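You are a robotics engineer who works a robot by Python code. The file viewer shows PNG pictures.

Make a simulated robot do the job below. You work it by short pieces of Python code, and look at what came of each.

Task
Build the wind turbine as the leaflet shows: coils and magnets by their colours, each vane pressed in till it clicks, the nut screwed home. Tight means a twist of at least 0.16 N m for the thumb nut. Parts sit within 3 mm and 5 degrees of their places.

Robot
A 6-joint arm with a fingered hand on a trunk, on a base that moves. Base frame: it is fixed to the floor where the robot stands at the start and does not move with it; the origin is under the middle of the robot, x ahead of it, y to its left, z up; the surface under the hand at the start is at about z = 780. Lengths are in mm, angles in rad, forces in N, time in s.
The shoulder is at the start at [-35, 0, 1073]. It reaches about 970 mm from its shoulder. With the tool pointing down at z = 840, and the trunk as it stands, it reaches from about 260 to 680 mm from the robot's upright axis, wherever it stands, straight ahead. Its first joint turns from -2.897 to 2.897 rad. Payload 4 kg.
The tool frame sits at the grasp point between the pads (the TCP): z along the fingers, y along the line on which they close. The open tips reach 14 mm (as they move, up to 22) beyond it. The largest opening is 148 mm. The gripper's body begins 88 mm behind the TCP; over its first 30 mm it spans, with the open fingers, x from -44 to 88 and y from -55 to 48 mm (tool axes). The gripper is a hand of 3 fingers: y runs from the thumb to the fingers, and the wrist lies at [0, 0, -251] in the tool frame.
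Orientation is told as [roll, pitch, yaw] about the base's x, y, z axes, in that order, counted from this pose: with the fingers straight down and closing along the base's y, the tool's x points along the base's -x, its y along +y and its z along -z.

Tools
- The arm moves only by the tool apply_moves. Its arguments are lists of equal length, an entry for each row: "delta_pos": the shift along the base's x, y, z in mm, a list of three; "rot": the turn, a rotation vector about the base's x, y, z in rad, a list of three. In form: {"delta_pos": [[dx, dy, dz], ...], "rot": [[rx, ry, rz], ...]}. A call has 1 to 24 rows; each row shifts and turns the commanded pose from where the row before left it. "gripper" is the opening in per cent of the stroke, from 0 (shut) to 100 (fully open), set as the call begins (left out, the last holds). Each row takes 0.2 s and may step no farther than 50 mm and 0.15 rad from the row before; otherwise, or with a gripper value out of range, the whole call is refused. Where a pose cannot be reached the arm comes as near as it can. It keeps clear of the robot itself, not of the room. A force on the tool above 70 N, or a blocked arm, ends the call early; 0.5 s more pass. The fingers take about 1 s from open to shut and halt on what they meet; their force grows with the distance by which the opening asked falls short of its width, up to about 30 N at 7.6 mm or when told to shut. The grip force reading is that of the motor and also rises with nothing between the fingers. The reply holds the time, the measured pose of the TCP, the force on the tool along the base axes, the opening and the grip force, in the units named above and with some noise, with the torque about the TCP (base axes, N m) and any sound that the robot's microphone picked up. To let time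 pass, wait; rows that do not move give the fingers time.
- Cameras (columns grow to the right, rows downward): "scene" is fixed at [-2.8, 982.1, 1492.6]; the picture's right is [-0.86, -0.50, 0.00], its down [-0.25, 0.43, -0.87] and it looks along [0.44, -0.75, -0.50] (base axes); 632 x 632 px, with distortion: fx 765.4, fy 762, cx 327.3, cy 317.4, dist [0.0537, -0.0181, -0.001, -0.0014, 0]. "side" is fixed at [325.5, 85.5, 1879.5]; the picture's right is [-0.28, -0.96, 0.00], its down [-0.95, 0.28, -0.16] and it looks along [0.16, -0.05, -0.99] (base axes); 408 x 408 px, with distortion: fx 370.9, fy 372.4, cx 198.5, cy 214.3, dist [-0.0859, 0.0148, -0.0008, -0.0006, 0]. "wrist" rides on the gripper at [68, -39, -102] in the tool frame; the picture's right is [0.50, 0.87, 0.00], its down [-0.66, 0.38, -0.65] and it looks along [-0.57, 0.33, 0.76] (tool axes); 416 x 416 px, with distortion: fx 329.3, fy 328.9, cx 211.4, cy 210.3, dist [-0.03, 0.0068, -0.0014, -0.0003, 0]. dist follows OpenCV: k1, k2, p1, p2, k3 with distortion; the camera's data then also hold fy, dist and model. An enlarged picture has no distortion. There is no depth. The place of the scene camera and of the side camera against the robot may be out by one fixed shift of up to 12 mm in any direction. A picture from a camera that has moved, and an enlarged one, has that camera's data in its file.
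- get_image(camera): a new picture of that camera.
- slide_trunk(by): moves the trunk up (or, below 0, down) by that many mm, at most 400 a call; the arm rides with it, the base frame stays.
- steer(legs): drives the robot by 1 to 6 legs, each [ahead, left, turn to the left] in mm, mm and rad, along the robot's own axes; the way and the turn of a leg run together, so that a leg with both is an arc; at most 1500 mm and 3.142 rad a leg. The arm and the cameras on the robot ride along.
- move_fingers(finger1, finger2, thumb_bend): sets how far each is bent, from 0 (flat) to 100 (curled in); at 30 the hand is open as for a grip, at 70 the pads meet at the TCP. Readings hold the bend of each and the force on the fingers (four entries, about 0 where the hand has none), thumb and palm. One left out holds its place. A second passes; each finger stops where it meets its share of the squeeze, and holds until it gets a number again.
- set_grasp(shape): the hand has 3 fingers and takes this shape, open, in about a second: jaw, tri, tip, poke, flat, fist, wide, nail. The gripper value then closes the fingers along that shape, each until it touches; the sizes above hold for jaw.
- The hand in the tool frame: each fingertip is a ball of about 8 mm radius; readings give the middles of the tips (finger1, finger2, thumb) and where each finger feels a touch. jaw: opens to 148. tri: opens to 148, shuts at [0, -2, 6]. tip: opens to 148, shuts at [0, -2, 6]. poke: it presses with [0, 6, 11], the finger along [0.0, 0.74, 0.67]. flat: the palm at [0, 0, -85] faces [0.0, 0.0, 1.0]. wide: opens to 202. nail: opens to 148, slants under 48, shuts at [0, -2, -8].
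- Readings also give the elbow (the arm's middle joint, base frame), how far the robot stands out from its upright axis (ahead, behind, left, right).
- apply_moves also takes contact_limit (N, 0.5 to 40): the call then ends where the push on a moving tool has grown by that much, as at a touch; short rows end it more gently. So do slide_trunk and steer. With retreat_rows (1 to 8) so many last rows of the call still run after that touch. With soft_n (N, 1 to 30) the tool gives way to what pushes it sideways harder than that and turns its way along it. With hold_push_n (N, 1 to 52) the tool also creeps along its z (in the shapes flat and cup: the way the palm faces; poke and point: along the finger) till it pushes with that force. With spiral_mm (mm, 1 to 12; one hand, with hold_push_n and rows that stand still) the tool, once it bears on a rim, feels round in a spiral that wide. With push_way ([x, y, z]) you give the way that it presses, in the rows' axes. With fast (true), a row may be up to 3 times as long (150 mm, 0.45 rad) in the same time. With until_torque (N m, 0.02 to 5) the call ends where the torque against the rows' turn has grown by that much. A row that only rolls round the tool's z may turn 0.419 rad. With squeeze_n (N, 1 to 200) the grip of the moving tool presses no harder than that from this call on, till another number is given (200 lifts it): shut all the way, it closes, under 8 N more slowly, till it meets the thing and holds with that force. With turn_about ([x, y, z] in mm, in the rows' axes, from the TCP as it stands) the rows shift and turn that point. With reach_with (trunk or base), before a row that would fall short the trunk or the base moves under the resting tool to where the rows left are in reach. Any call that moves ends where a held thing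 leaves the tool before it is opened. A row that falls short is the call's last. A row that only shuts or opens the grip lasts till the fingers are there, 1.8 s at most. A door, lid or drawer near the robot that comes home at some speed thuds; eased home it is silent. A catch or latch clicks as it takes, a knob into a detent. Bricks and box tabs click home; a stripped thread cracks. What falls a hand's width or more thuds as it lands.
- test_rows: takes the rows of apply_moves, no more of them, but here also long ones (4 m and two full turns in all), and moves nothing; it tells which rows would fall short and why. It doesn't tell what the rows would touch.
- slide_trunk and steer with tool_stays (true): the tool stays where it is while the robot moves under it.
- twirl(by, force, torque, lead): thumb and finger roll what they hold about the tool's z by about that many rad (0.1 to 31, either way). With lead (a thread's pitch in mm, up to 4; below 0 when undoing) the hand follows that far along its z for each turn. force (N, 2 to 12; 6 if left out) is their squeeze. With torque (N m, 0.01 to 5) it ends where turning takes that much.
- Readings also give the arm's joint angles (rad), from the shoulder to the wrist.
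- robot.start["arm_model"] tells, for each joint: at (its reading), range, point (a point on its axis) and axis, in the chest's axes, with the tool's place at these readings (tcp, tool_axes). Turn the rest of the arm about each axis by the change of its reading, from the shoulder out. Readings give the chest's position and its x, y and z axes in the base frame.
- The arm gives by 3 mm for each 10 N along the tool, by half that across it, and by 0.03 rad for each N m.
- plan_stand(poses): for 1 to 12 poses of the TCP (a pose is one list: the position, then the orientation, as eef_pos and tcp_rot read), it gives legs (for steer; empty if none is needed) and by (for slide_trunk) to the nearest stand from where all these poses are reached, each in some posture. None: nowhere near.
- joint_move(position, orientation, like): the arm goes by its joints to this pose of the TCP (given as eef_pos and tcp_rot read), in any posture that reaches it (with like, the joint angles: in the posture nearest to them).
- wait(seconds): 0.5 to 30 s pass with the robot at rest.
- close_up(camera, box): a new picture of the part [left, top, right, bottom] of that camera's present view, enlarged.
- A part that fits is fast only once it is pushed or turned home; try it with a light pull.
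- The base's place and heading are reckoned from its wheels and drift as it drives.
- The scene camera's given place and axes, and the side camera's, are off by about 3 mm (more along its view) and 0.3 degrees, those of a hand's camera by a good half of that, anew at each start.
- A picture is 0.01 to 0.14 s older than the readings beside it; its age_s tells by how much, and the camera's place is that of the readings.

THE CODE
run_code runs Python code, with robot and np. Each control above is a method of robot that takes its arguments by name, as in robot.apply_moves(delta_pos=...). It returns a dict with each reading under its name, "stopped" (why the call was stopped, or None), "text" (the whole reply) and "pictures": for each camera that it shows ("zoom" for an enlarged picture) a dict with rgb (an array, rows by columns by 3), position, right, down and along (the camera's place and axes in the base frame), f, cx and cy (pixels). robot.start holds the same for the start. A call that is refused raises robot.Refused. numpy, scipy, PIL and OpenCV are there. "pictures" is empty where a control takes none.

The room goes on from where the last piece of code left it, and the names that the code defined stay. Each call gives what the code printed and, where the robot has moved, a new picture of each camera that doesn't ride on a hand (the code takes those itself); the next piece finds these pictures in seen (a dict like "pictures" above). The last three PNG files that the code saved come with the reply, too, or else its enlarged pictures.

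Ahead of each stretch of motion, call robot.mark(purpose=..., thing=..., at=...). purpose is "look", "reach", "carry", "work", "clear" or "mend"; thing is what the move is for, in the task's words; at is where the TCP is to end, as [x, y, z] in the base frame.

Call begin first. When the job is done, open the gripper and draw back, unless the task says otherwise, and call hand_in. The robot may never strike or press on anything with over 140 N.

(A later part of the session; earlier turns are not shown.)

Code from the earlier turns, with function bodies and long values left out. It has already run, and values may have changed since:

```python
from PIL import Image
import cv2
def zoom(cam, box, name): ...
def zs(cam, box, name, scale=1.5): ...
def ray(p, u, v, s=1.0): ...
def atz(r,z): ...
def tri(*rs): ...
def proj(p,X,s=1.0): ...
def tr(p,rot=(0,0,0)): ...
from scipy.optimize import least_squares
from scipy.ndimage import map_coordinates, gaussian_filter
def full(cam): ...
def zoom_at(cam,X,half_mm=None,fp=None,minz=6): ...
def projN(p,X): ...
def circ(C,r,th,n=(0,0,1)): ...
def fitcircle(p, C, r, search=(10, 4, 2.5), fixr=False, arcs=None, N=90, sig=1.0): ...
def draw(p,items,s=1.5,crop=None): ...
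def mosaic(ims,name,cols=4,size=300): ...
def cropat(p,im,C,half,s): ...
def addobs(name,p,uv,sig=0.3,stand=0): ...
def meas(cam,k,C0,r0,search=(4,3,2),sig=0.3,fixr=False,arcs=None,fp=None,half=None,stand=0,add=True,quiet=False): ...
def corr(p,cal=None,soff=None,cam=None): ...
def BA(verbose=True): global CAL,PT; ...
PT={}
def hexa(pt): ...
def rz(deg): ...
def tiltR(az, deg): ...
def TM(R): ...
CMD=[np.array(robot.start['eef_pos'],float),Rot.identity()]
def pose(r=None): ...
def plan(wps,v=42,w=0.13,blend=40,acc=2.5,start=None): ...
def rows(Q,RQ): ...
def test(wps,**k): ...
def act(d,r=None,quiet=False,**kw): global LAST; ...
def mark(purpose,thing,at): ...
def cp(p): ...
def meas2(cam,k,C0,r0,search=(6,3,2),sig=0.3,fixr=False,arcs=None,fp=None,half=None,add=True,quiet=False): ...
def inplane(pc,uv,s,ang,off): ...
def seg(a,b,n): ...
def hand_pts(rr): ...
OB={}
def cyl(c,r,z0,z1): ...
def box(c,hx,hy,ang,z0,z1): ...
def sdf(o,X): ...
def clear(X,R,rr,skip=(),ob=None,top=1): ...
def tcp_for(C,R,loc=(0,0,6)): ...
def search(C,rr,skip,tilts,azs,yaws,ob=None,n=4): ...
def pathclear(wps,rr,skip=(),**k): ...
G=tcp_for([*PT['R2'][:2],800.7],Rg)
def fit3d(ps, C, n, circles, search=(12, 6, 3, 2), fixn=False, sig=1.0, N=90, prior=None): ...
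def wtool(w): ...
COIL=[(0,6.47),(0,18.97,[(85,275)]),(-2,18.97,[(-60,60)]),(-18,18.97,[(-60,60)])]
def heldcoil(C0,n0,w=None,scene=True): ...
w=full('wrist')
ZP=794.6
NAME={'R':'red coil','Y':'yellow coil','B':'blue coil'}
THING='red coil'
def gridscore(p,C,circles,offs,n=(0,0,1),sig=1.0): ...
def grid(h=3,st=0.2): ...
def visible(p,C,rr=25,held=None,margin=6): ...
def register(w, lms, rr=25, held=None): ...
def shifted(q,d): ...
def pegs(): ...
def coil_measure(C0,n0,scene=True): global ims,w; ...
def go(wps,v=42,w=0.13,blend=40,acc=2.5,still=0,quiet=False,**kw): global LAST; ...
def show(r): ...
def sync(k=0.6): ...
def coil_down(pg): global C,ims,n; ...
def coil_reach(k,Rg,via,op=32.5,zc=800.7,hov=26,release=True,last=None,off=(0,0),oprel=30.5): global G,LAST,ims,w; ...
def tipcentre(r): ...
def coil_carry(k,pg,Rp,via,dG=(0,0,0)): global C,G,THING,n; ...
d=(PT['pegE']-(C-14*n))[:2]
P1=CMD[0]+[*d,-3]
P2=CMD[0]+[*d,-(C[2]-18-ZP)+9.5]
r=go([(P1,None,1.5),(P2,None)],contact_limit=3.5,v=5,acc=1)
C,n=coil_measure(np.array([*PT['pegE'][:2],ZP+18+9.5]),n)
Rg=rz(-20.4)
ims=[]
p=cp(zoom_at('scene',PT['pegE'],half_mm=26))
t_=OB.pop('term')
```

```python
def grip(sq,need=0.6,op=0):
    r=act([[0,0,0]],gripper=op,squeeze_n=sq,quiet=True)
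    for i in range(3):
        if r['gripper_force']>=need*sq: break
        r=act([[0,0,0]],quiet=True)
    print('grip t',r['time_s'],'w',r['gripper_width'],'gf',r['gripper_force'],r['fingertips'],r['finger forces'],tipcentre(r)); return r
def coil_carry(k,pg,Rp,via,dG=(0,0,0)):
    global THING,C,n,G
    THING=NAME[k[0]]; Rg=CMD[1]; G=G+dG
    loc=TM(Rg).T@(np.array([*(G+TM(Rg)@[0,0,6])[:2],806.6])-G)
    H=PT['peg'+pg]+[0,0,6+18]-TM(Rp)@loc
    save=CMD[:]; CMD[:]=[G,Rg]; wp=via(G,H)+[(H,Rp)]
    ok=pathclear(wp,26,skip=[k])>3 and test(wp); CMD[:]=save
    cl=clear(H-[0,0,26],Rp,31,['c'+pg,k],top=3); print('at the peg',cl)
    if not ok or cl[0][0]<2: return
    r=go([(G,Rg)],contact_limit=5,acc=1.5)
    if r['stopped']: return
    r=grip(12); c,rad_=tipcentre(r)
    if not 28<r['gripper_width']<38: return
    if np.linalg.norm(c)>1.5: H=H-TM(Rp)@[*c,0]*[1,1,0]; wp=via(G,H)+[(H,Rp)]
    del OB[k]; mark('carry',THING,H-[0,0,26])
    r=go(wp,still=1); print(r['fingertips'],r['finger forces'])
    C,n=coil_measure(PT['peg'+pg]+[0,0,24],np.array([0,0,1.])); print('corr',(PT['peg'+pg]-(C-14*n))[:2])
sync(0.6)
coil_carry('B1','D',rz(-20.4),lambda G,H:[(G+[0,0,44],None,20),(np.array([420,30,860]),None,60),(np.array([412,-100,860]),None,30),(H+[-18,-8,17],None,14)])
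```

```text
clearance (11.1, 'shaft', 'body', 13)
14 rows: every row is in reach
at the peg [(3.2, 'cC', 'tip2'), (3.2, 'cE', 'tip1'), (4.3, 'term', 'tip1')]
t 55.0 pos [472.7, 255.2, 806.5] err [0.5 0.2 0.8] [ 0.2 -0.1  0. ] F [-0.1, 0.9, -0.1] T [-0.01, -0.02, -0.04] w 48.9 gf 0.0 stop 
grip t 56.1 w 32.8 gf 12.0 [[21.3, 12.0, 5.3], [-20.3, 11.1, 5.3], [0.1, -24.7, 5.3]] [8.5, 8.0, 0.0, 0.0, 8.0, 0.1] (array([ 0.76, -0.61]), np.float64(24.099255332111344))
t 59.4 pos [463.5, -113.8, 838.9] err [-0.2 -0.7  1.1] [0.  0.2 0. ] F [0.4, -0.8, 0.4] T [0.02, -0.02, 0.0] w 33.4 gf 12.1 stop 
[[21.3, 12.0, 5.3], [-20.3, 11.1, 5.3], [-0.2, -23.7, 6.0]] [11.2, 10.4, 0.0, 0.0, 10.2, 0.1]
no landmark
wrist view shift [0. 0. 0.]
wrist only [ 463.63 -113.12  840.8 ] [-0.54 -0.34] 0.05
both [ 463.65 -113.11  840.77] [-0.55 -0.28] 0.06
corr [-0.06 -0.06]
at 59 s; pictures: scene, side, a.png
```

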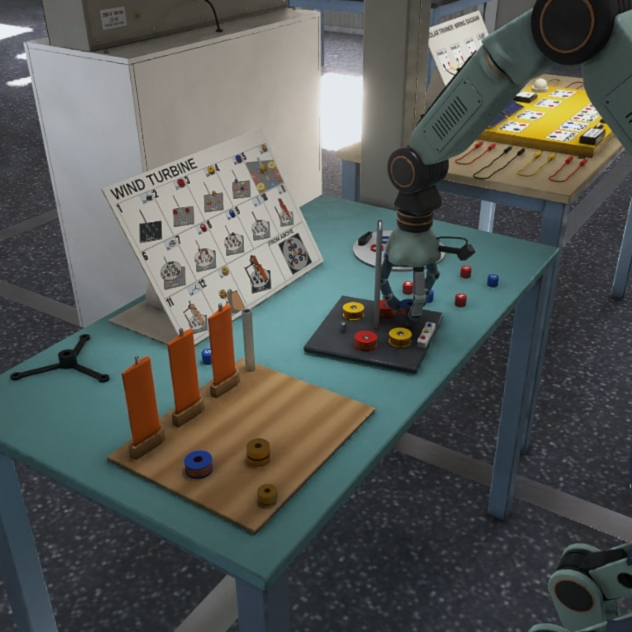

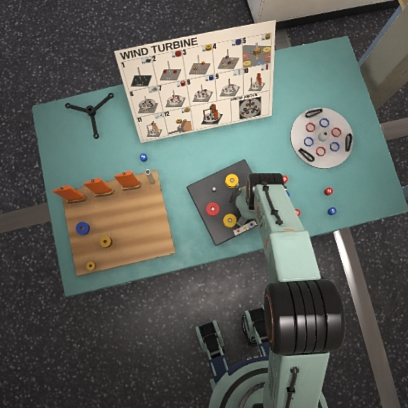

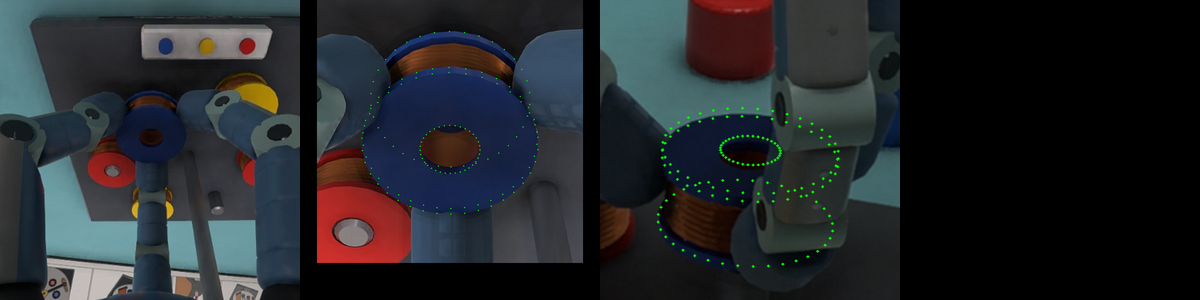

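```python
def register(w,lms,rr=25,held=None,thr=0.15,sd=1.0):
    offs=grid(3.2); rays=[]; wc=cp(w)
    for k,(C,model) in lms.items():
        u=proj(wc,C)
        if (C-wc['position'])@wc['along']<20 or (u<8).any() or (u>408).any() or np.linalg.norm(C-wc['position'])>420: continue
        q=cp(zoom_at('wrist',C,half_mm=max(c[1] for c in model)+5,fp=wc)); s=gridscore(q,C,model,offs)
        if s.max()<thr: continue
        Cc,nn,e=fit3d([q],C+offs[s.argmax()],np.array([0,0,1.]),model,search=(4,2),fixn=True,prior=np.array([3,3,.001]))
        if e>0.09: ims.pop(); continue
        print('   lm',k,(Cc-C)[:2],round(e,2),round(s.max(),3))
        d=Cc-wc['position']; L=np.linalg.norm(d); rays.append((d/L,C-Cc,0.08+L*0.001))
    if not rays: print('no landmark'); return np.zeros(3)
    def res(x): return np.concatenate([np.cross(x-b,d)/s for d,b,s in rays]+[x/sd])
    return least_squares(res,np.zeros(3),loss='soft_l1').x
def obj_measure(C0,n0,model,lms,scene=True,h=4,fixn=False,side=False):
    global w,ims,WSH
    w=full('wrist'); ims=[w['rgb']]; R=max(c[1] for c in model)
    WSH=d=register(w,lms); print('wrist view shift',d)
    ps=[shifted(cp(zoom_at('wrist',C0-[0,0,5],half_mm=R*1.3+6,fp=cp(w))),d)]
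    offs=np.vstack([grid(h,0.25)+[0,0,z] for z in (-1.5,0,1.5)]); C0=C0+offs[np.argmax(gridscore(ps[0],C0,model,offs,n0))]
    C,n,e=fit3d(ps,C0,n0,model,search=(6,4,3,2),fixn=fixn); print('wrist only',C,np.degrees(n[:2]),round(e,2))
    for cam in (['scene'] if scene else [])+(['side'] if side else []):
        q=cp(zoom_at(cam,C,half_mm=R*1.3+3)); offs=grid(3,0.2); s=gridscore(q,C,model,offs,n)
        C2,n2,e=fit3d([q],C+offs[s.argmax()],n,model,search=(4,3,2),fixn=True,prior=np.array([3,3,.001]))
        dv=C2-C; print(cam,'minus wrist: right %.2f down %.2f'%(dv@q['right'],dv@q['down']),'score',s.max().round(3))
    mosaic(ims,'a.png',cols=4,size=300)
    return C,n
def coil_measure(C0,n0,scene=True): return obj_measure(C0,n0,COIL,pegs(),scene)
C,n=coil_measure(C,n); print('corr',(PT['pegD']-(C-14*n))[:2])
```

```text
lm A [2.01 1.14] 0.03 0.236
   lm C [1.43 0.06] 0.03 0.242
wrist view shift [-0.21 -0.16 -1.2 ]
wrist only [ 463.39 -113.28  839.64] [-0.59 -0.19] 0.05
scene minus wrist: right -0.23 down 0.22 score 0.203
corr [0.19 0.12]
at 59 s; pictures: a.png
```

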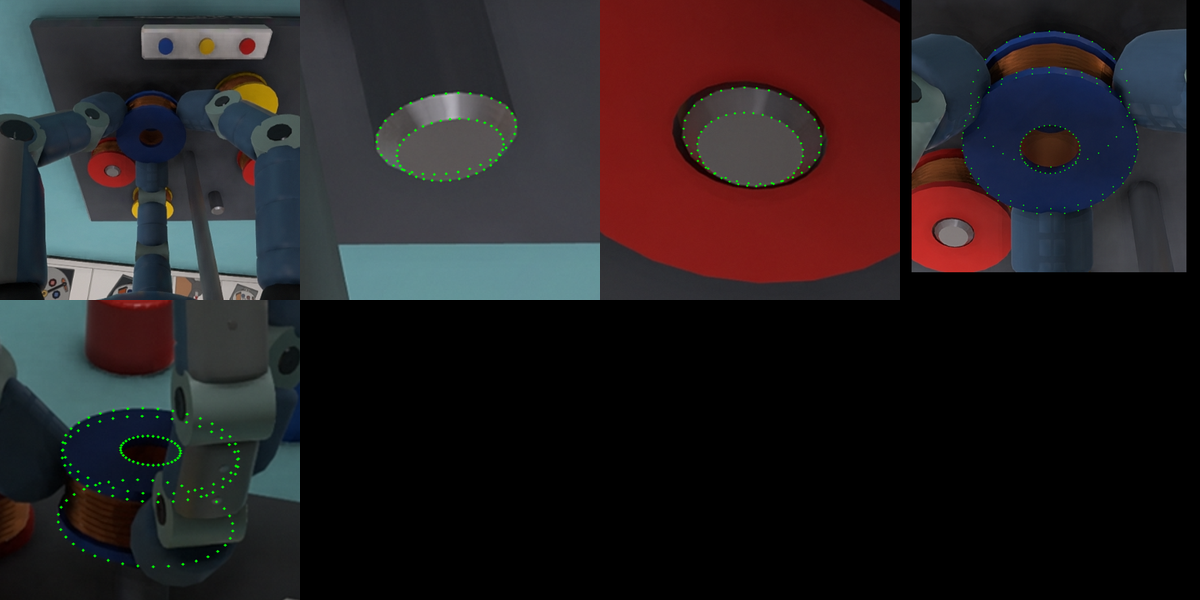

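```python
coil_down('D')
```

```text
t 61.1 pos [463.0, -114.7, 812.0] err [-0.9 -1.7  2.3] [-0.   0.1  0. ] F [-0.9, 0.2, 0.0] T [-0.04, 0.01, 0.0] w 33.3 gf 11.8 stop 
[11.4, 10.9, 0.0, 0.0, 10.6, 0.0]
   lm A [1.88 0.09] 0.03 0.242
   lm C [ 1.42 -0.45] 0.02 0.241
   lm D [ 1.1  -0.27] 0.03 0.211
wrist view shift [-0.67  0.39 -0.58]
wrist only [ 464.31 -113.58  812.52] [-0.77 -0.12] 0.04
scene minus wrist: right 0.95 down -0.16 score 0.197
seat [ 0.58 -0.47 -0.08]
at 61 s; pictures: scene, side, a.png
```

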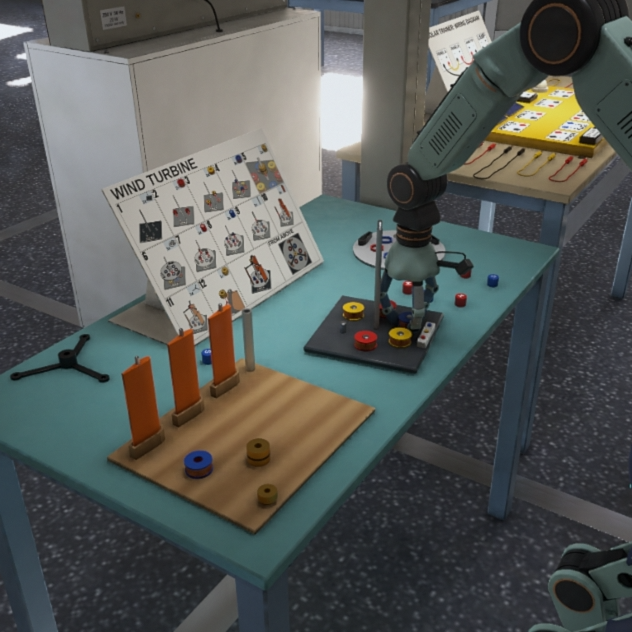

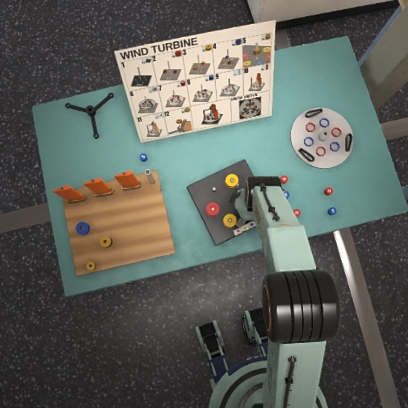

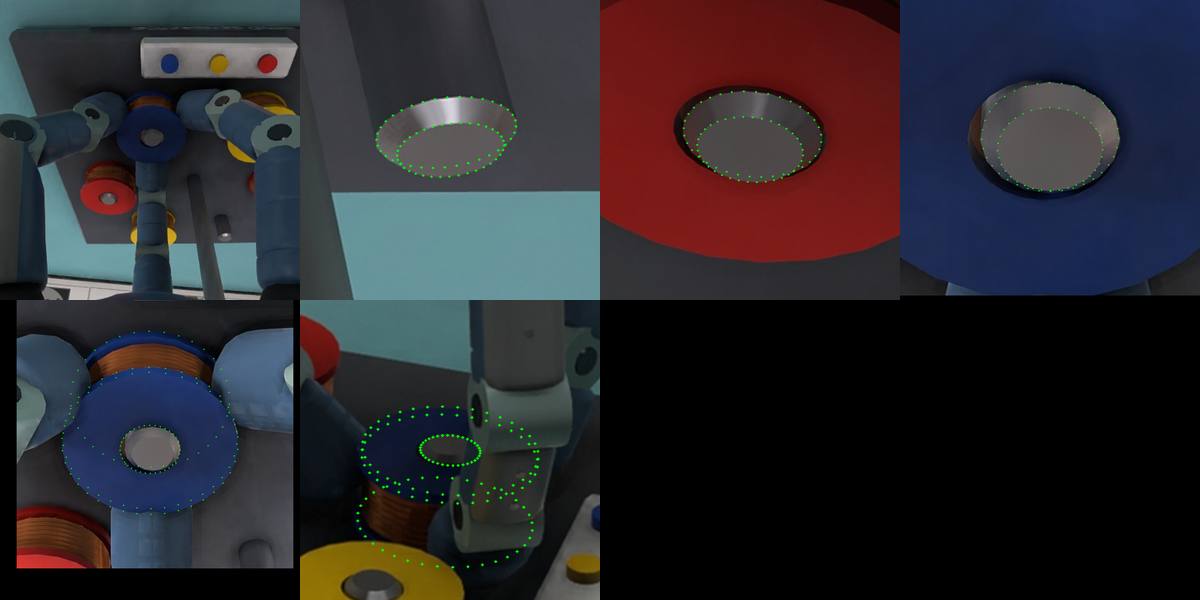

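```python
t_=OB.pop('term')
out=coil_reach('B2',Rg,[(CMD[0]+[0,0,36],None,10),(CMD[0]+[-30,-4,50],None,16),(np.array([415,0,862]),None,50),(np.array([470,250,862]),None,60),(np.array([540,358,858]),Rg,20)],op=33.6,zc=799.7,oprel=30.5)
OB['term']=t_
```

```text
[552.73 369.76 805.7 ] [(19.7, 'V3', 'f2'), (21.3, 'brg', 'f3'), (26.3, 'V3h', 'f2')]
clearance (8.0, 'shaft', 'f2', 3)
clearance (2.9, 'cD', 'tip3', 0)
17 rows: every row is in reach
t 66.6 pos [552.5, 368.6, 832.5] err [-0.2 -1.2  0.8] [0.  0.2 0.1] F [0.2, 0.2, 0.5] T [0.0, 0.02, 0.02] w 49.4 gf 0.0 stop 
seen [-0.06  0.23 -1.33] 0.03931133593502772 tool err [-1.73  0.05  0.14]
at 67 s; pictures: scene, side, a.png
```

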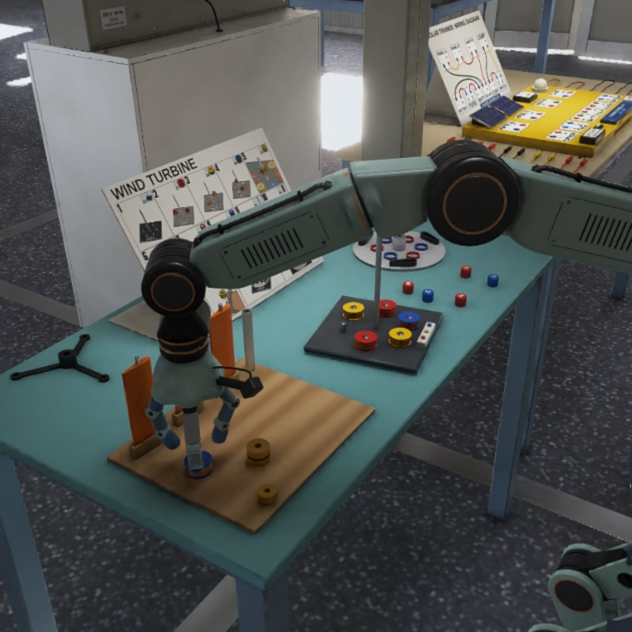

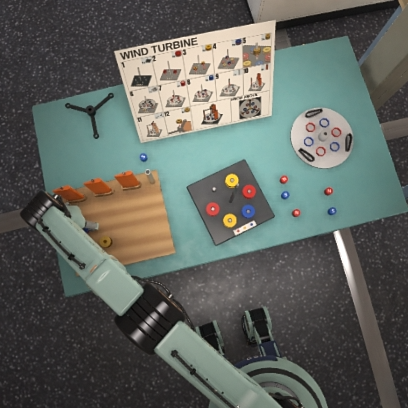

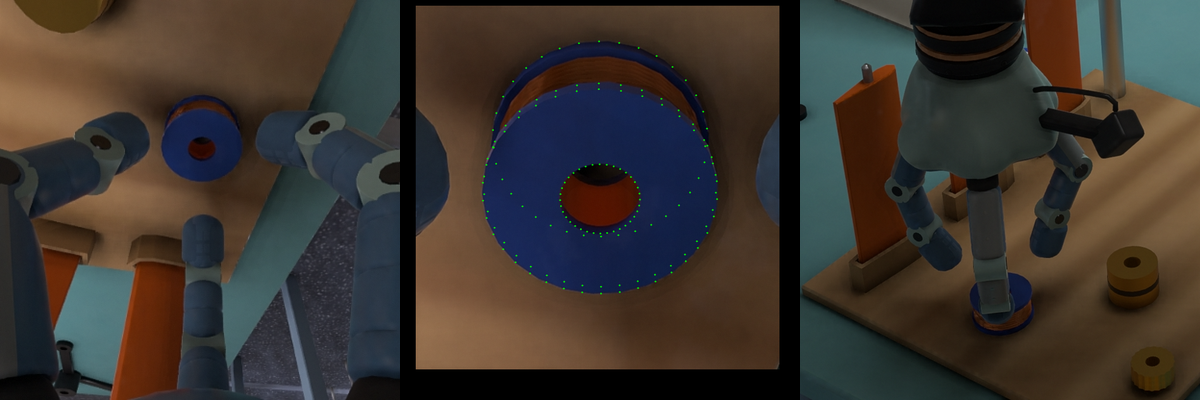

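```python
sync(0.4)
coil_carry('B2','A',rz(-20.4),lambda G,H:[(G+[-3,0,46],None,20),(np.array([538,150,860]),None,60),(np.array([570,10,860]),None,25),(H+[10,10,16],None,10)])
```

```text
clearance (10.8, 'shaft', 'body', 13)
14 rows: every row is in reach
at the peg [(3.6, 'cF', 'tip1'), (5.4, 'cB', 'tip3'), (10.8, 'shaft', 'body')]
t 68.2 pos [553.1, 368.8, 805.6] err [ 0.4 -1.  -0.1] [ 0.1 -0.   0.1] F [-0.2, 0.0, -0.8] T [-0.02, 0.0, 0.0] w 49.4 gf 0.1 stop 
grip t 69.3 w 32.5 gf 8.3 [[22.2, 12.8, 5.8], [-20.0, 12.3, 6.0], [0.0, -25.2, 5.8]] [5.9, 5.2, 0.0, 0.0, 6.0, 0.1] (array([ 1.25, -0.45]), np.float64(24.78388006994102))
t 72.4 pos [556.1, -35.6, 837.5] err [ 0.5  0.5 -0.3] [0.2 0.1 0.2] F [-0.4, 0.3, -0.5] T [-0.01, 0.0, -0.03] w 32.5 gf 11.9 stop 
[[19.8, 12.2, 5.9], [-19.4, 10.9, 5.4], [-0.3, -24.1, 5.6]] [10.7, 10.8, 0.1, 0.1, 12.5, 0.1]
   lm F [-0.21 -0.55] 0.03 0.232
wrist view shift [0.18 0.49 0.14]
wrist only [557.39 -35.6  840.09] [-0.34 -1.08] 0.05
scene minus wrist: right 0.05 down 0.41 score 0.177
corr [-1.86 -0.74]
at 72 s; pictures: scene, side, a.png
```

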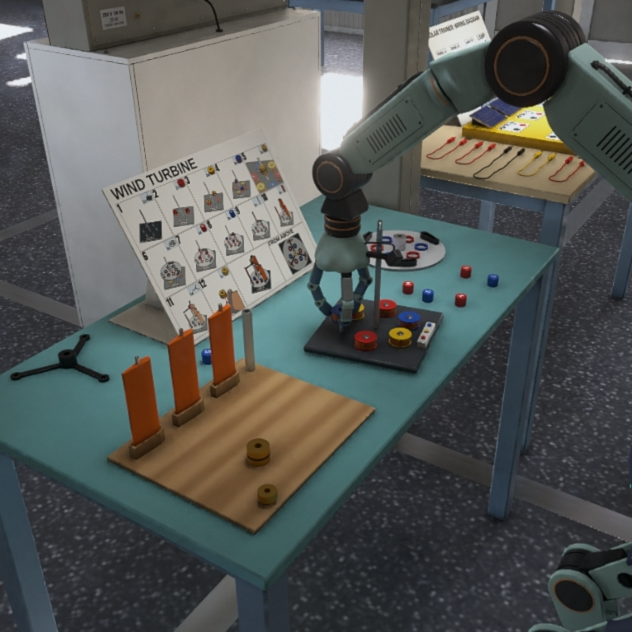

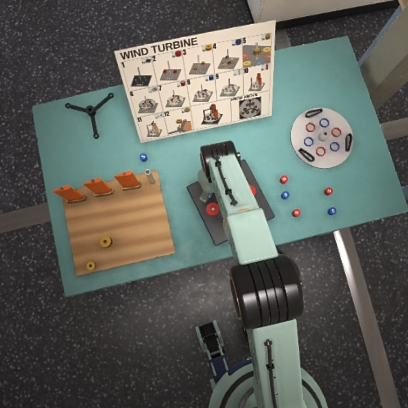

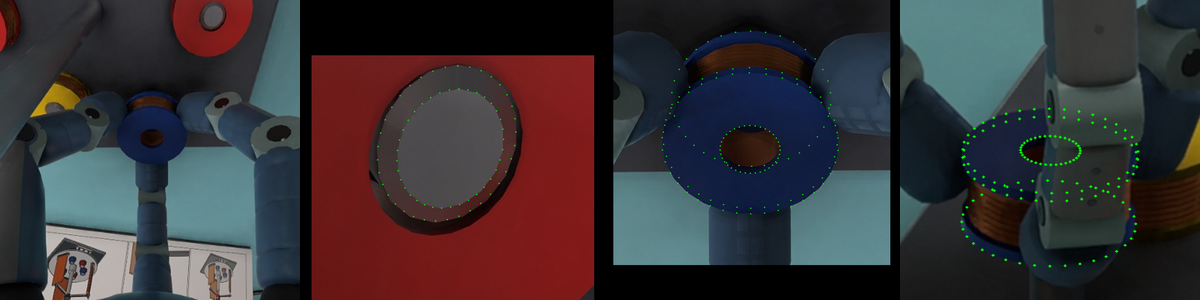

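```python
coil_down('A')
```

```text
t 74.1 pos [554.8, -37.8, 811.7] err [ 1.  -1.   2.4] [0.1 0.  0.2] F [-0.3, -0.5, 1.4] T [0.0, 0.03, 0.03] w 32.7 gf 12.3 stop 
[11.1, 11.1, 0.0, 0.1, 12.9, 0.0]
   lm A [0.64 0.15] 0.03 0.212
   lm F [-0.05  0.25] 0.03 0.21
wrist view shift [ 0.18  0.02 -0.89]
wrist only [555.45 -36.73 812.65] [-0.77 -0.46] 0.06
scene minus wrist: right 0.06 down 0.07 score 0.163
seat [-0.16 -0.66  0.05]
at 74 s; pictures: scene, side, a.png
```

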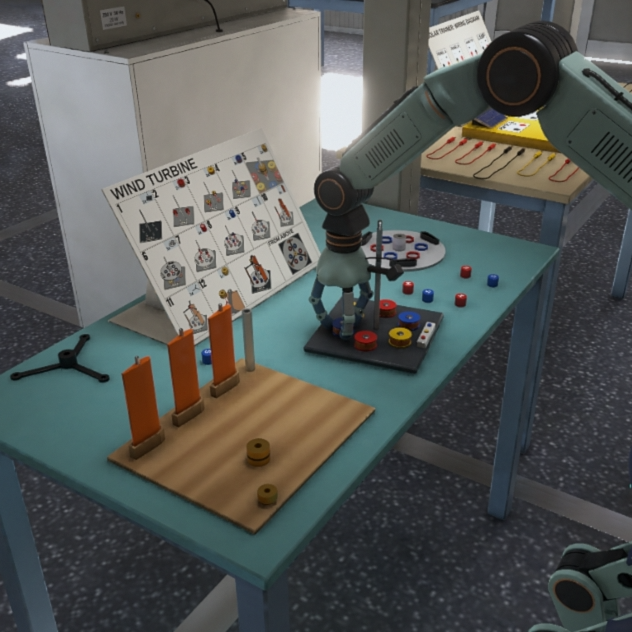

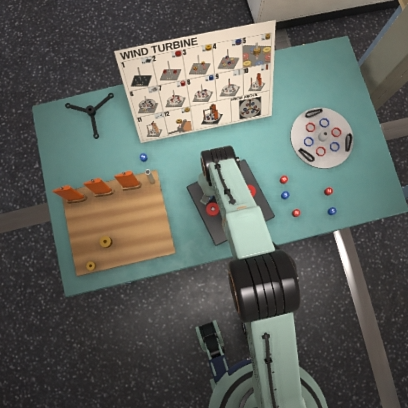

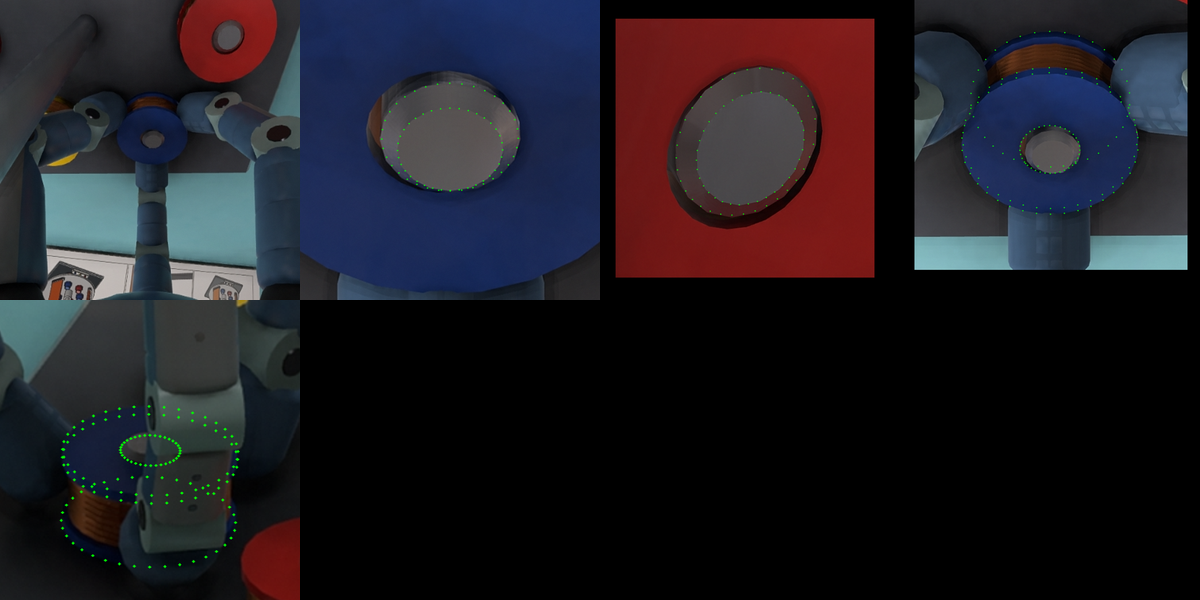

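```python
def crop_zoom(cam,X,half,s=None,size=600):
    q=cp(zoom_at(cam,X,half_mm=half)); u,v=projN(q,np.array([X],float))[0]; h=half*q['f']/((np.array(X)-q['position'])@q['along'])
    k=size/(2*h); Mx=np.array([[k,0,size/2-.5-k*u],[0,k,size/2-.5-k*v]])
    o=dict(q); o['rgb']=cv2.warpAffine(q['rgb'],Mx,(size,size),flags=cv2.INTER_CUBIC); o['f']=q['f']*k; o['cx']=k*q['cx']+Mx[0,2]; o['cy']=k*q['cy']+Mx[1,2]; o.pop('fy',None); return o
def bright(im,g=0.6): return (255*(im/255.)**g).astype(np.uint8)
SH=PT['shaft top'].copy(); print(SH)
a=crop_zoom('scene',SH-[0,0,12],20); b=crop_zoom('scene',PT['brg']-[0,0,12],26)
mosaic([bright(a['rgb']),bright(b['rgb'])],'a.png',cols=2,size=600)
def leanR(psi,t): return tiltR(180+psi,t)*rz(psi)
for t in (30,32,34,36):
    for psi in (0,10,20,-20,-10):
        R=leanR(psi,t); rr=[9,9,40]; loc=(0,-16.5,6)
        print(t,psi,[ (dz,clear(tcp_for([*SH[:2],ZP+15+dz],R,loc),R,rr,top=2)) for dz in (10,18)])
```

```text
[ 509.67  -74.6  1002.3 ]
30 0 [(10, [(-1.8, 'cE', 'f1'), (2.0, 'shaft', 'body')]), (18, [(2.0, 'shaft', 'body'), (5.1, 'cE', 'f1')])]
30 10 [(10, [(-4.0, 'cE', 'f1'), (1.9, 'shaft', 'body')]), (18, [(1.9, 'shaft', 'body'), (3.5, 'cE', 'tip1')])]
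30 20 [(10, [(-4.9, 'cE', 'tip1'), (1.9, 'shaft', 'body')]), (18, [(1.9, 'shaft', 'body'), (3.1, 'cE', 'tip1')])]
30 -20 [(10, [(-4.6, 'cF', 'tip1'), (2.0, 'shaft', 'body')]), (18, [(2.0, 'shaft', 'body'), (3.2, 'cF', 'tip1')])]
30 -10 [(10, [(-0.6, 'cF', 'tip1'), (2.0, 'shaft', 'body')]), (18, [(2.0, 'shaft', 'body'), (5.3, 'cF', 'tip1')])]
32 0 [(10, [(-2.7, 'cE', 'f1'), (5.1, 'cF', 'tip1')]), (18, [(3.9, 'cE', 'f1'), (5.5, 'shaft', 'body')])]
32 10 [(10, [(-5.3, 'cE', 'f1'), (5.5, 'shaft', 'body')]), (18, [(2.5, 'cE', 'tip1'), (5.5, 'shaft', 'body')])]
32 20 [(10, [(-5.9, 'cE', 'tip1'), (5.4, 'shaft', 'body')]), (18, [(2.1, 'cE', 'tip1'), (5.4, 'shaft', 'body')])]
32 -20 [(10, [(-5.6, 'cF', 'tip1'), (5.5, 'shaft', 'body')]), (18, [(2.2, 'cF', 'tip1'), (5.5, 'shaft', 'body')])]
32 -10 [(10, [(-1.1, 'cF', 'tip1'), (4.4, 'cE', 'f1')]), (18, [(4.4, 'cF', 'tip1'), (5.5, 'shaft', 'body')])]
34 0 [(10, [(-3.4, 'cE', 'f1'), (5.0, 'cF', 'tip1')]), (18, [(2.8, 'cE', 'f1'), (8.1, 'cF', 'tip1')])]
34 10 [(10, [(-6.5, 'cE', 'f1'), (8.6, 'shaft', 'tip2')]), (18, [(1.5, 'cE', 'f1'), (8.6, 'shaft', 'tip2')])]
34 20 [(10, [(-7.0, 'cE', 'tip1'), (8.6, 'cC', 'tip3')]), (18, [(1.0, 'cE', 'tip1'), (8.6, 'shaft', 'tip2')])]
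34 -20 [(10, [(-6.5, 'cF', 'f1'), (8.4, 'shaft', 'tip2')]), (18, [(1.1, 'cF', 'tip1'), (8.4, 'shaft', 'tip2')])]
34 -10 [(10, [(-1.5, 'cF', 'tip1'), (3.5, 'cE', 'f1')]), (18, [(3.5, 'cF', 'tip1'), (8.2, 'cE', 'f1')])]
36 0 [(10, [(-4.2, 'cE', 'f1'), (4.8, 'cF', 'tip1')]), (18, [(1.7, 'cE', 'f1'), (7.6, 'cF', 'tip1')])]
36 10 [(10, [(-7.8, 'cE', 'f1'), (8.5, 'shaft', 'tip2')]), (18, [(0.2, 'cE', 'f1'), (8.5, 'shaft', 'tip2')])]
36 20 [(10, [(-8.0, 'cE', 'tip1'), (8.5, 'cC', 'tip3')]), (18, [(-0.0, 'cE', 'tip1'), (8.6, 'shaft', 'tip2')])]
36 -20 [(10, [(-7.8, 'cF', 'f1'), (8.3, 'shaft', 'tip2')]), (18, [(0.1, 'cF', 'tip1'), (8.3, 'shaft', 'tip2')])]
36 -10 [(10, [(-1.9, 'cF', 'tip1'), (2.8, 'cE', 'f1')]), (18, [(2.7, 'cF', 'tip1'), (7.5, 'cE', 'f1')])]
at 74 s; pictures: a.png
```

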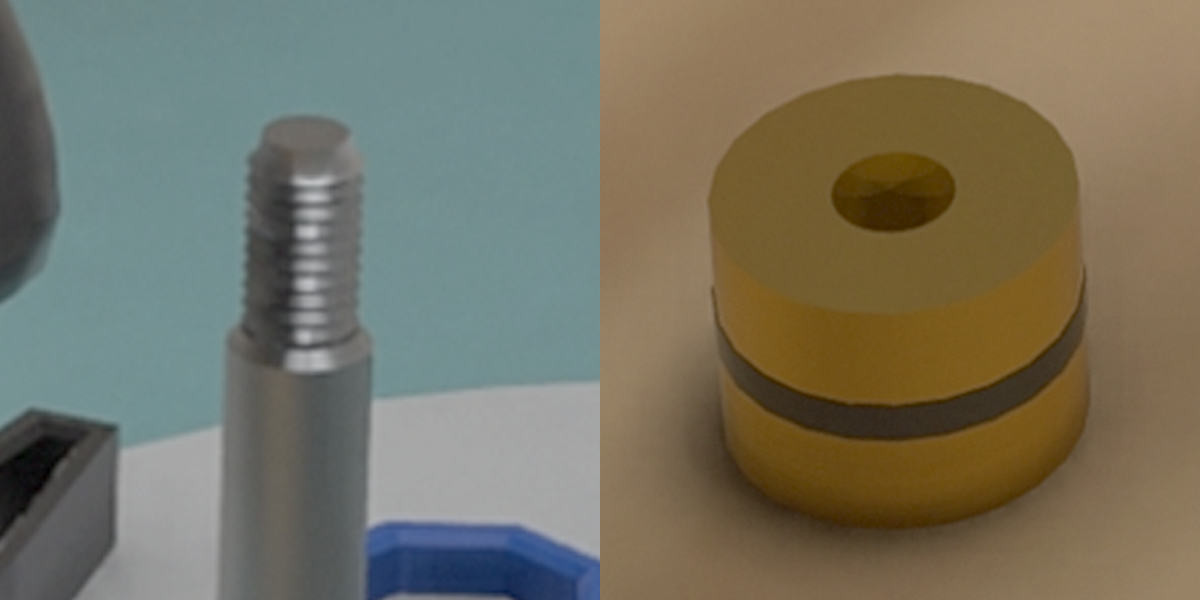

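```python
def mpts(p,C,n,model,a0=None):
    n=np.array(n,float)/np.linalg.norm(n); Xs=[];Ts=[]
    if a0 is None: a0=np.arctan2(*(p['position']-C)[[1,0]])
    for c in model:
        if c[0]=='s':
            _,z0,z1,r=c[:4]; v=p['position']-C; v=v-(v@n)*n; D=np.linalg.norm(v); v/=D; u=np.cross(n,v); t=np.linspace(z0,z1,int(np.clip(abs(z1-z0)*1.2,8,30)))
            for sg in (c[4] if len(c)>4 else (1,-1)):
                Xs.append(C+np.outer(t,n)+r*(v*r/D+sg*u*np.sqrt(1-(r/D)**2))); Ts.append(np.tile(n,(len(t),1)))
        else:
            th=np.linspace(0,2*np.pi,60,endpoint=False) if len(c)<3 else a0+np.concatenate([np.radians(np.linspace(a,b,max(5,int(abs(b-a)/5)))) for a,b in c[2]])
            X=circ(C+c[0]*n,c[1],th,n); Xs.append(X); Ts.append((circ(C+c[0]*n,c[1],th+.01,n)-X)/(.01*c[1]))
    return np.vstack(Xs),np.vstack(Ts)
def imnorm(p,X,T):
    t=projN(p,X+0.05*T)-projN(p,X); t/=np.linalg.norm(t,axis=1)[:,None]; return np.c_[t[:,1],-t[:,0]]
def mrad(model): return max(c[3] if c[0]=='s' else c[1] for c in model)
def gridscore(p,C,model,offs,n=(0,0,1),sig=1.0):
    im=np.sqrt(gaussian_filter(p['rgb'].astype(float),(sig,sig,0))+4); gy,gx=np.gradient(im,axis=(0,1))
    X,T=mpts(p,C,n,model); Nn=imnorm(p,X,T); q=projN(p,X[None]+offs[:,None,:]); g=0
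    for k in range(3):
        g=g+(map_coordinates(gx[...,k],[q[...,1],q[...,0]],order=1)*Nn[:,0]+map_coordinates(gy[...,k],[q[...,1],q[...,0]],order=1)*Nn[:,1])**2
    return np.minimum(np.sqrt(g),0.25).mean(1)
def overlay(p,C,n,model,s=2,half=None,g=0.7):
    im=np.array(Image.fromarray(bright(p['rgb'],g)).resize((p['rgb'].shape[1]*s,p['rgb'].shape[0]*s),Image.BICUBIC))
    X,T=mpts(p,C,n,model)
    for a in (projN(p,X[::2])+.5)*s-.5: cv2.circle(im,(int(round(a[0]*16)),int(round(a[1]*16))),24,(0,255,0),-1,cv2.LINE_AA,4)
    mid=(X.min(0)+X.max(0))/2
    return cropat(p,im,mid,half or np.linalg.norm(X-mid,axis=1).max()*1.2+3,s)
def fit3d(ps,C,n,model,search=(12,6,3,2),fixn=False,sig=1.0,prior=None,nprior=0.1):
    IM=[np.sqrt(gaussian_filter(p['rgb'].astype(float),(sig,sig,0))+4) for p in ps]
    MD=model if isinstance(model,tuple) else (model,)*len(ps)
    x=np.r_[C,n[0]/n[2],n[1]/n[2]]; x0=x.copy(); A0=[np.arctan2(*(p['position']-C)[[1,0]]) for p in ps]
    for sr0 in search:
        items=[]
        for p,im,md,a0 in zip(ps,IM,MD,A0):
            sc=p['f']/((x[:3]-p['position'])@p['along']); sr=max(2,sr0*sc/8)
            X,T=mpts(p,x[:3],[x[3],x[4],1],md,a0); q=projN(p,X); nn=imnorm(p,X,T); s=np.arange(-sr,sr+.01,0.25); S=q[:,None,:]+s[None,:,None]*nn[:,None,:]
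            val=np.stack([map_coordinates(im[...,k],[S[...,1],S[...,0]],order=1,mode='nearest') for k in range(3)],-1)
            g=gaussian_filter(np.linalg.norm(np.gradient(val,axis=1),axis=2),(0,2))
            j=g.argmax(1); E=S[np.arange(len(q)),j]; H,Wd=im.shape[:2]
            ok=(j>0)&(j<len(s)-1)&(g.max(1)>0.015)&(E[:,0]>1)&(E[:,0]<Wd-2)&(E[:,1]>1)&(E[:,1]<H-2)
            items.append((p,md,a0,ok,E[ok],nn[ok],sc))
        def res(x):
            R=[((projN(p,mpts(p,x[:3],[x[3],x[4],1],md,a0)[0][ok])-E)*nn).sum(1)/sc/0.1 for p,md,a0,ok,E,nn,sc in items]
            R=np.concatenate(R); R=np.sign(R)*np.sqrt(np.log1p(R**2))
            return np.concatenate([R,(x[3:]-x0[3:])/(1e-5 if fixn else nprior),(x[:3]-x0[:3])/(prior if prior is not None else 5)])
        o=least_squares(res,x,x_scale=[1,1,1,.02,.02]); x=o.x
    nn=np.array([x[3],x[4],1.]); nn/=np.linalg.norm(nn)
    for p,md in zip(ps,MD): ims.append(overlay(p,x[:3],nn,md))
    return x[:3],nn,np.median(np.sqrt(np.expm1(o.fun[:-5]**2)))*0.1 if len(o.fun)>5 else 9
BRG=[(0,5.25),(0,15.95),(-10.2,16.1,[(-75,75)]),(-13.8,16.1,[(-75,75)]),(-24,15.95,[(-70,70)]),('s',-2,-22,16)]
ims=[]; UP=np.array([0,0,1.])
Cb,nb,e=fit3d([cp(zoom_at(c,PT['brg']-[0,0,10],half_mm=28)) for c in ('scene',)],PT['brg'],UP,BRG,search=(6,3,2),fixn=True,prior=np.array([3,3,.01])); print(Cb-PT['brg'],e,PT['brg'])
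def bend(r): return 30+(82.3-r)/(82.3-8)*40
print([bend(x) for x in (35.2,24.2,9,48)])
Rb=leanR(-7,33); LOC=np.array([0,-17.,6]); G=tcp_for([*PT['brg'][:2],788.6+15.5],Rb,LOC)
ty=TM(Rb)[:,1]
pre=G+3.0*ty
print(G,clear(pre,Rb,[9,9,52],top=3))
wp=[(CMD[0]+[0,0,36],None,10),(CMD[0]+[16,26,52],None,16),(np.array([540,90,870]),None,50),(pre+[0,-30,62],Rb,30),(pre+[0,0,32],Rb)]
if pathclear(wp,30.5,skip=['c'+c for c in 'ABCDEF'])>3 and test(wp):
    mark('clear','blue coil',wp[0][0]); act([[0,0,0]],gripper=30.5,quiet=True)
    mark('reach','bearing',G)
    Q,RQ=plan(wp); d,r=rows(Q,RQ); robot.apply_moves(delta_pos=d[:3],rot=r[:3]); LAST=robot.apply_moves(delta_pos=d[3:],rot=r[3:],gripper=0); CMD[:]=[Q[-1],RQ[-1]]; show(LAST); print(LAST['fingertips'],LAST['bend'])
    LAST=robot.move_fingers(thumb_bend=47); show(LAST); print(LAST['fingertips'],LAST['bend'],LAST['finger forces'])
    w=full('wrist'); ims=[w['rgb'],crop_zoom('scene',CMD[0]+[-20,0,20],90)['rgb']]; mosaic([bright(i,.8) for i in ims],'a.png',cols=2,size=600)
```

```text
[-0.03  0.02 -0.  ] 0.060661785532277746 [494.72 311.75 812.52]
[55.35666218034993, 61.27860026917901, 69.46164199192464, 48.46567967698519]
[493.55 329.02 809.13] [(-2.2, 'nut', 'f1'), (1.1, 'brg', 'tip2'), (114.1, 'V3h', 'f2')]
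clearance (8.9, 'shaft', 'body', 0)
13 rows: every row is in reach
t 78.7 pos [496.4, 332.6, 842.4] err [2.5 0.6 1.3] [ 0.1 -0.3 -0.1] F [-0.3, 0.1, 0.2] T [-0.02, -0.02, 0.0] w 0.0 gf 11.9 stop 
[[6.9, 4.4, 6.2], [-6.5, 4.5, 6.0], [0.6, -5.0, 5.8]] [70.0, 70.0, 70.0]
t 80.0 pos [496.3, 332.4, 842.5] err [2.4 0.4 1.4] [ 0.1 -0.1 -0.1] F [-0.06, 0.08, 0.08] T [-0.03, 0.01, 0.01] w 9.7 gf 0.1 stop 
[[4.7, -3.6, 4.5], [-5.7, -3.7, 4.1], [0.7, -27.7, 7.1]] [72.0, 72.0, 60.0] [0.0, 0.1, 0.0, 0.0, 0.0, 0.1]
at 80 s; pictures: scene, side, a.png
```

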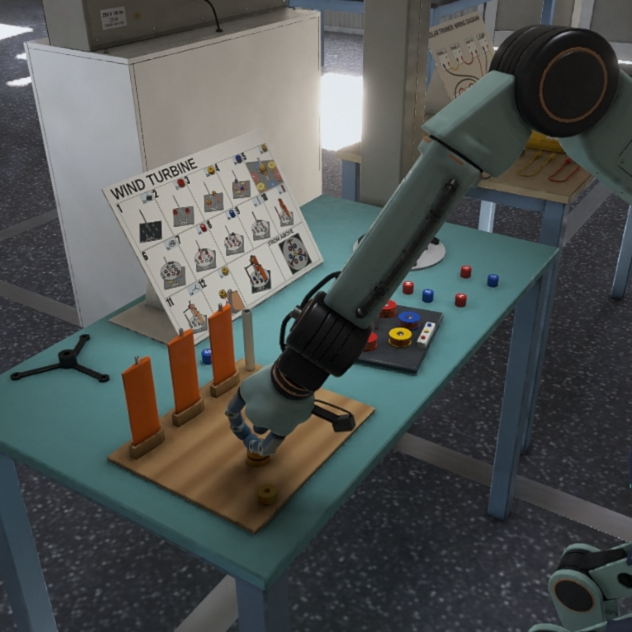

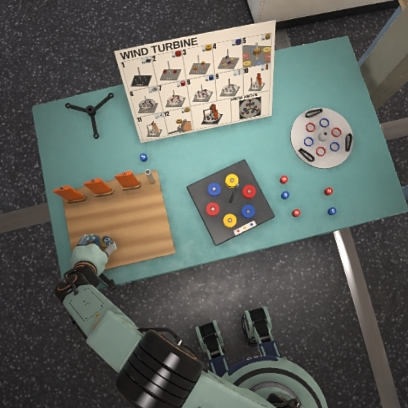

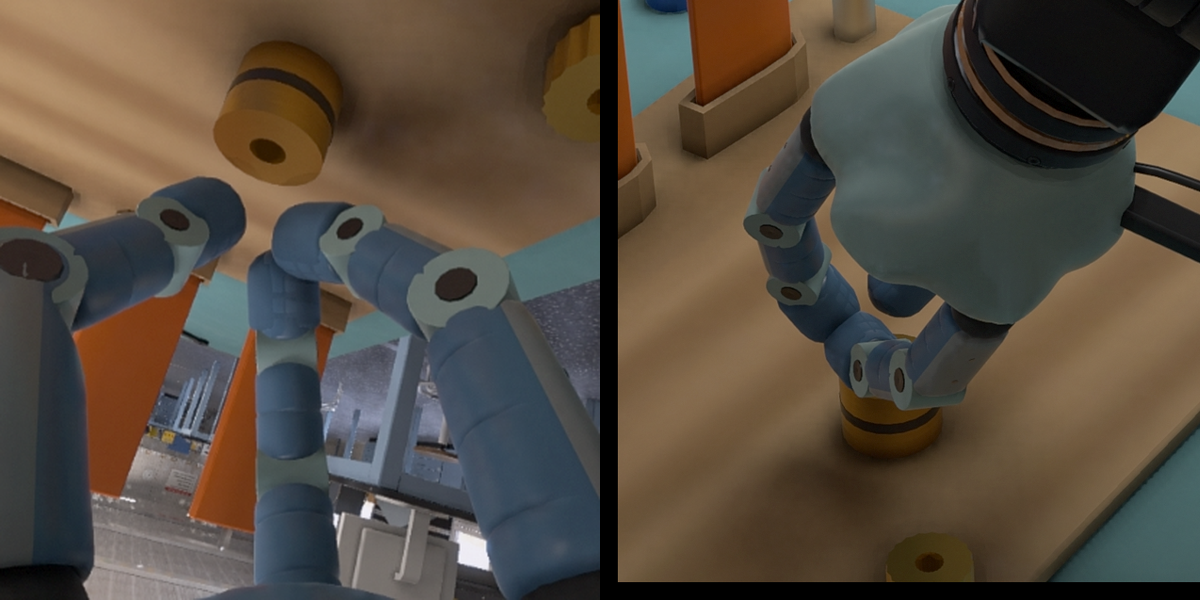

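```python
LAST=robot.move_fingers(finger1=69,finger2=69,thumb_bend=47); show(LAST); print(LAST['fingertips'],LAST['bend'],LAST['finger forces'])
for psi in (-7,0,5,10,15,20):
    R=leanR(psi,33); Gx=tcp_for([*PT['brg'][:2],788.6+15.5],R,LOC); print(psi,clear(Gx+3*TM(R)[:,1],R,[10,10,52],['brg'],top=2))
w=full('wrist'); ims=[w['rgb'],crop_zoom('scene',CMD[0]+[-20,0,20],90)['rgb']]; mosaic([bright(i,.8) for i in ims],'a.png',cols=2,size=600)
```

```text
t 80.9 pos [496.3, 332.4, 842.5] err [2.4 0.4 1.4] [ 0.1 -0.1 -0.1] F [-0.12, 0.03, -0.27] T [-0.01, -0.02, 0.02] w 40.5 gf 0.0 stop 
[[9.0, 5.0, 6.4], [-7.4, 4.9, 6.1], [0.5, -50.4, 6.2]] [69.0, 69.0, 47.0] [0.0, 0.1, 0.0, 0.1, 0.1, 0.1]
-7 [(-2.6, 'nut', 'f1'), (113.7, 'V3h', 'f2')]
0 [(-1.3, 'nut', 'f1'), (118.2, 'V3h', 'f2')]
5 [(1.4, 'nut', 'f1'), (121.5, 'V3h', 'f2')]
10 [(5.3, 'nut', 'f1'), (123.4, 'V2h', 'tip3')]
15 [(9.6, 'nut', 'f1'), (120.7, 'V2h', 'tip3')]
20 [(13.9, 'nut', 'f1'), (118.1, 'V2h', 'tip3')]
at 81 s; pictures: scene, side, a.png
```

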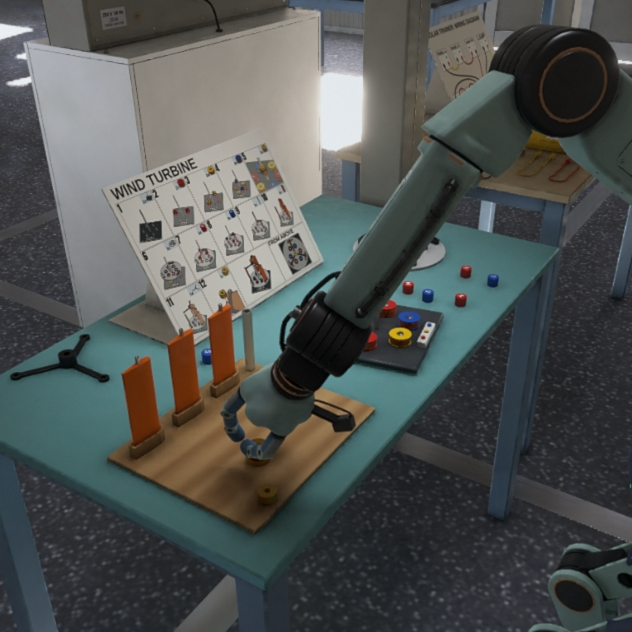

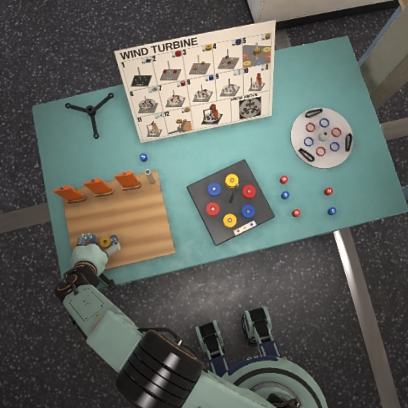

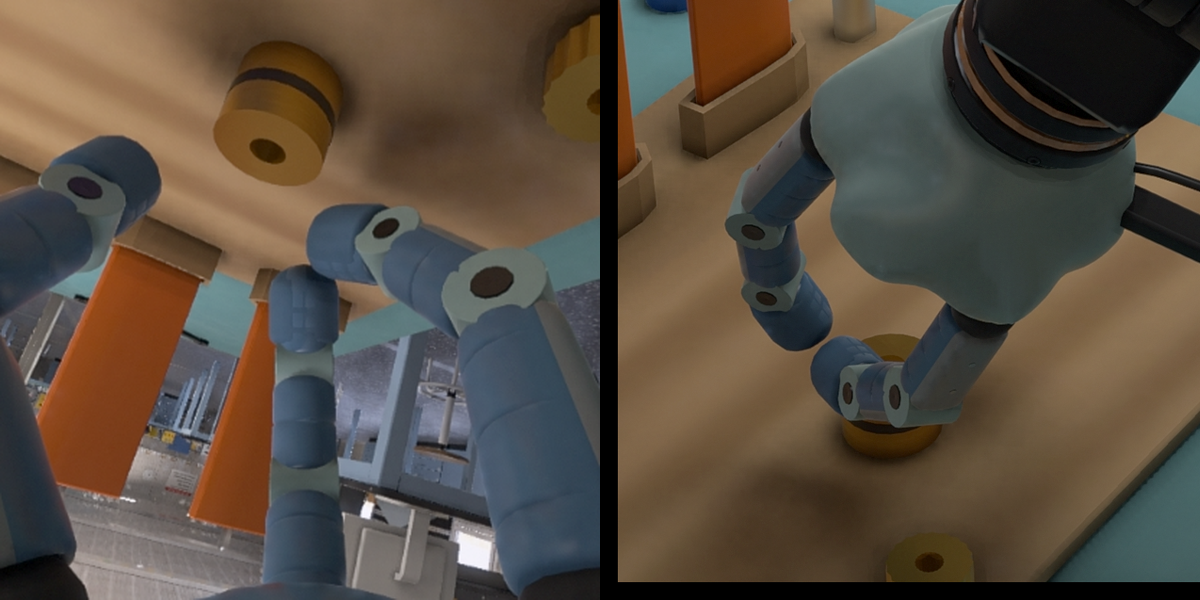

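```python
sync(0.7)
Rb=leanR(15,33); G=tcp_for([*PT['brg'][:2],788.6+15.5],Rb,(0,-20.8,6))
wp=[(G+[0,0,20],Rb,6),(G,Rb)]
print(pathclear(wp,[9.5,9.5,50.4]))
r=go(wp[:1],acc=1.5)
w=full('wrist'); ims=[w['rgb']]
q=cp(zoom_at('wrist',PT['brg']-[0,0,10],half_mm=30,fp=cp(w))); offs=grid(4,.25); s=gridscore(q,PT['brg'],BRG,offs)
Cb,nb,e=fit3d([q],PT['brg']+offs[s.argmax()],UP,BRG,search=(6,3,2),fixn=True); X,M=wtool(w); print(Cb-PT['brg'],e,'bearing grip point in tool after 20 mm',M.T@(Cb-[0,0,8.5]+[0,0,20]-X))
mosaic([bright(i,.8) for i in ims],'a.png',cols=2,size=500)
```

```text
clearance (2.4, 'brg', 'tip1', 4)
2.4
t 82.4 pos [484.7, 330.6, 830.2] err [-1.5 -0.4  1.1] [-0.1 -0.   0.3] F [0.3, -0.9, 0.1] T [-0.01, 0.02, 0.02] w 40.7 gf 0.0 stop 
[1.17 0.35 0.73] 0.04197544338245727 bearing grip point in tool after 20 mm [ -1.32 -19.41   6.68]
at 82 s; pictures: scene, side, a.png
```

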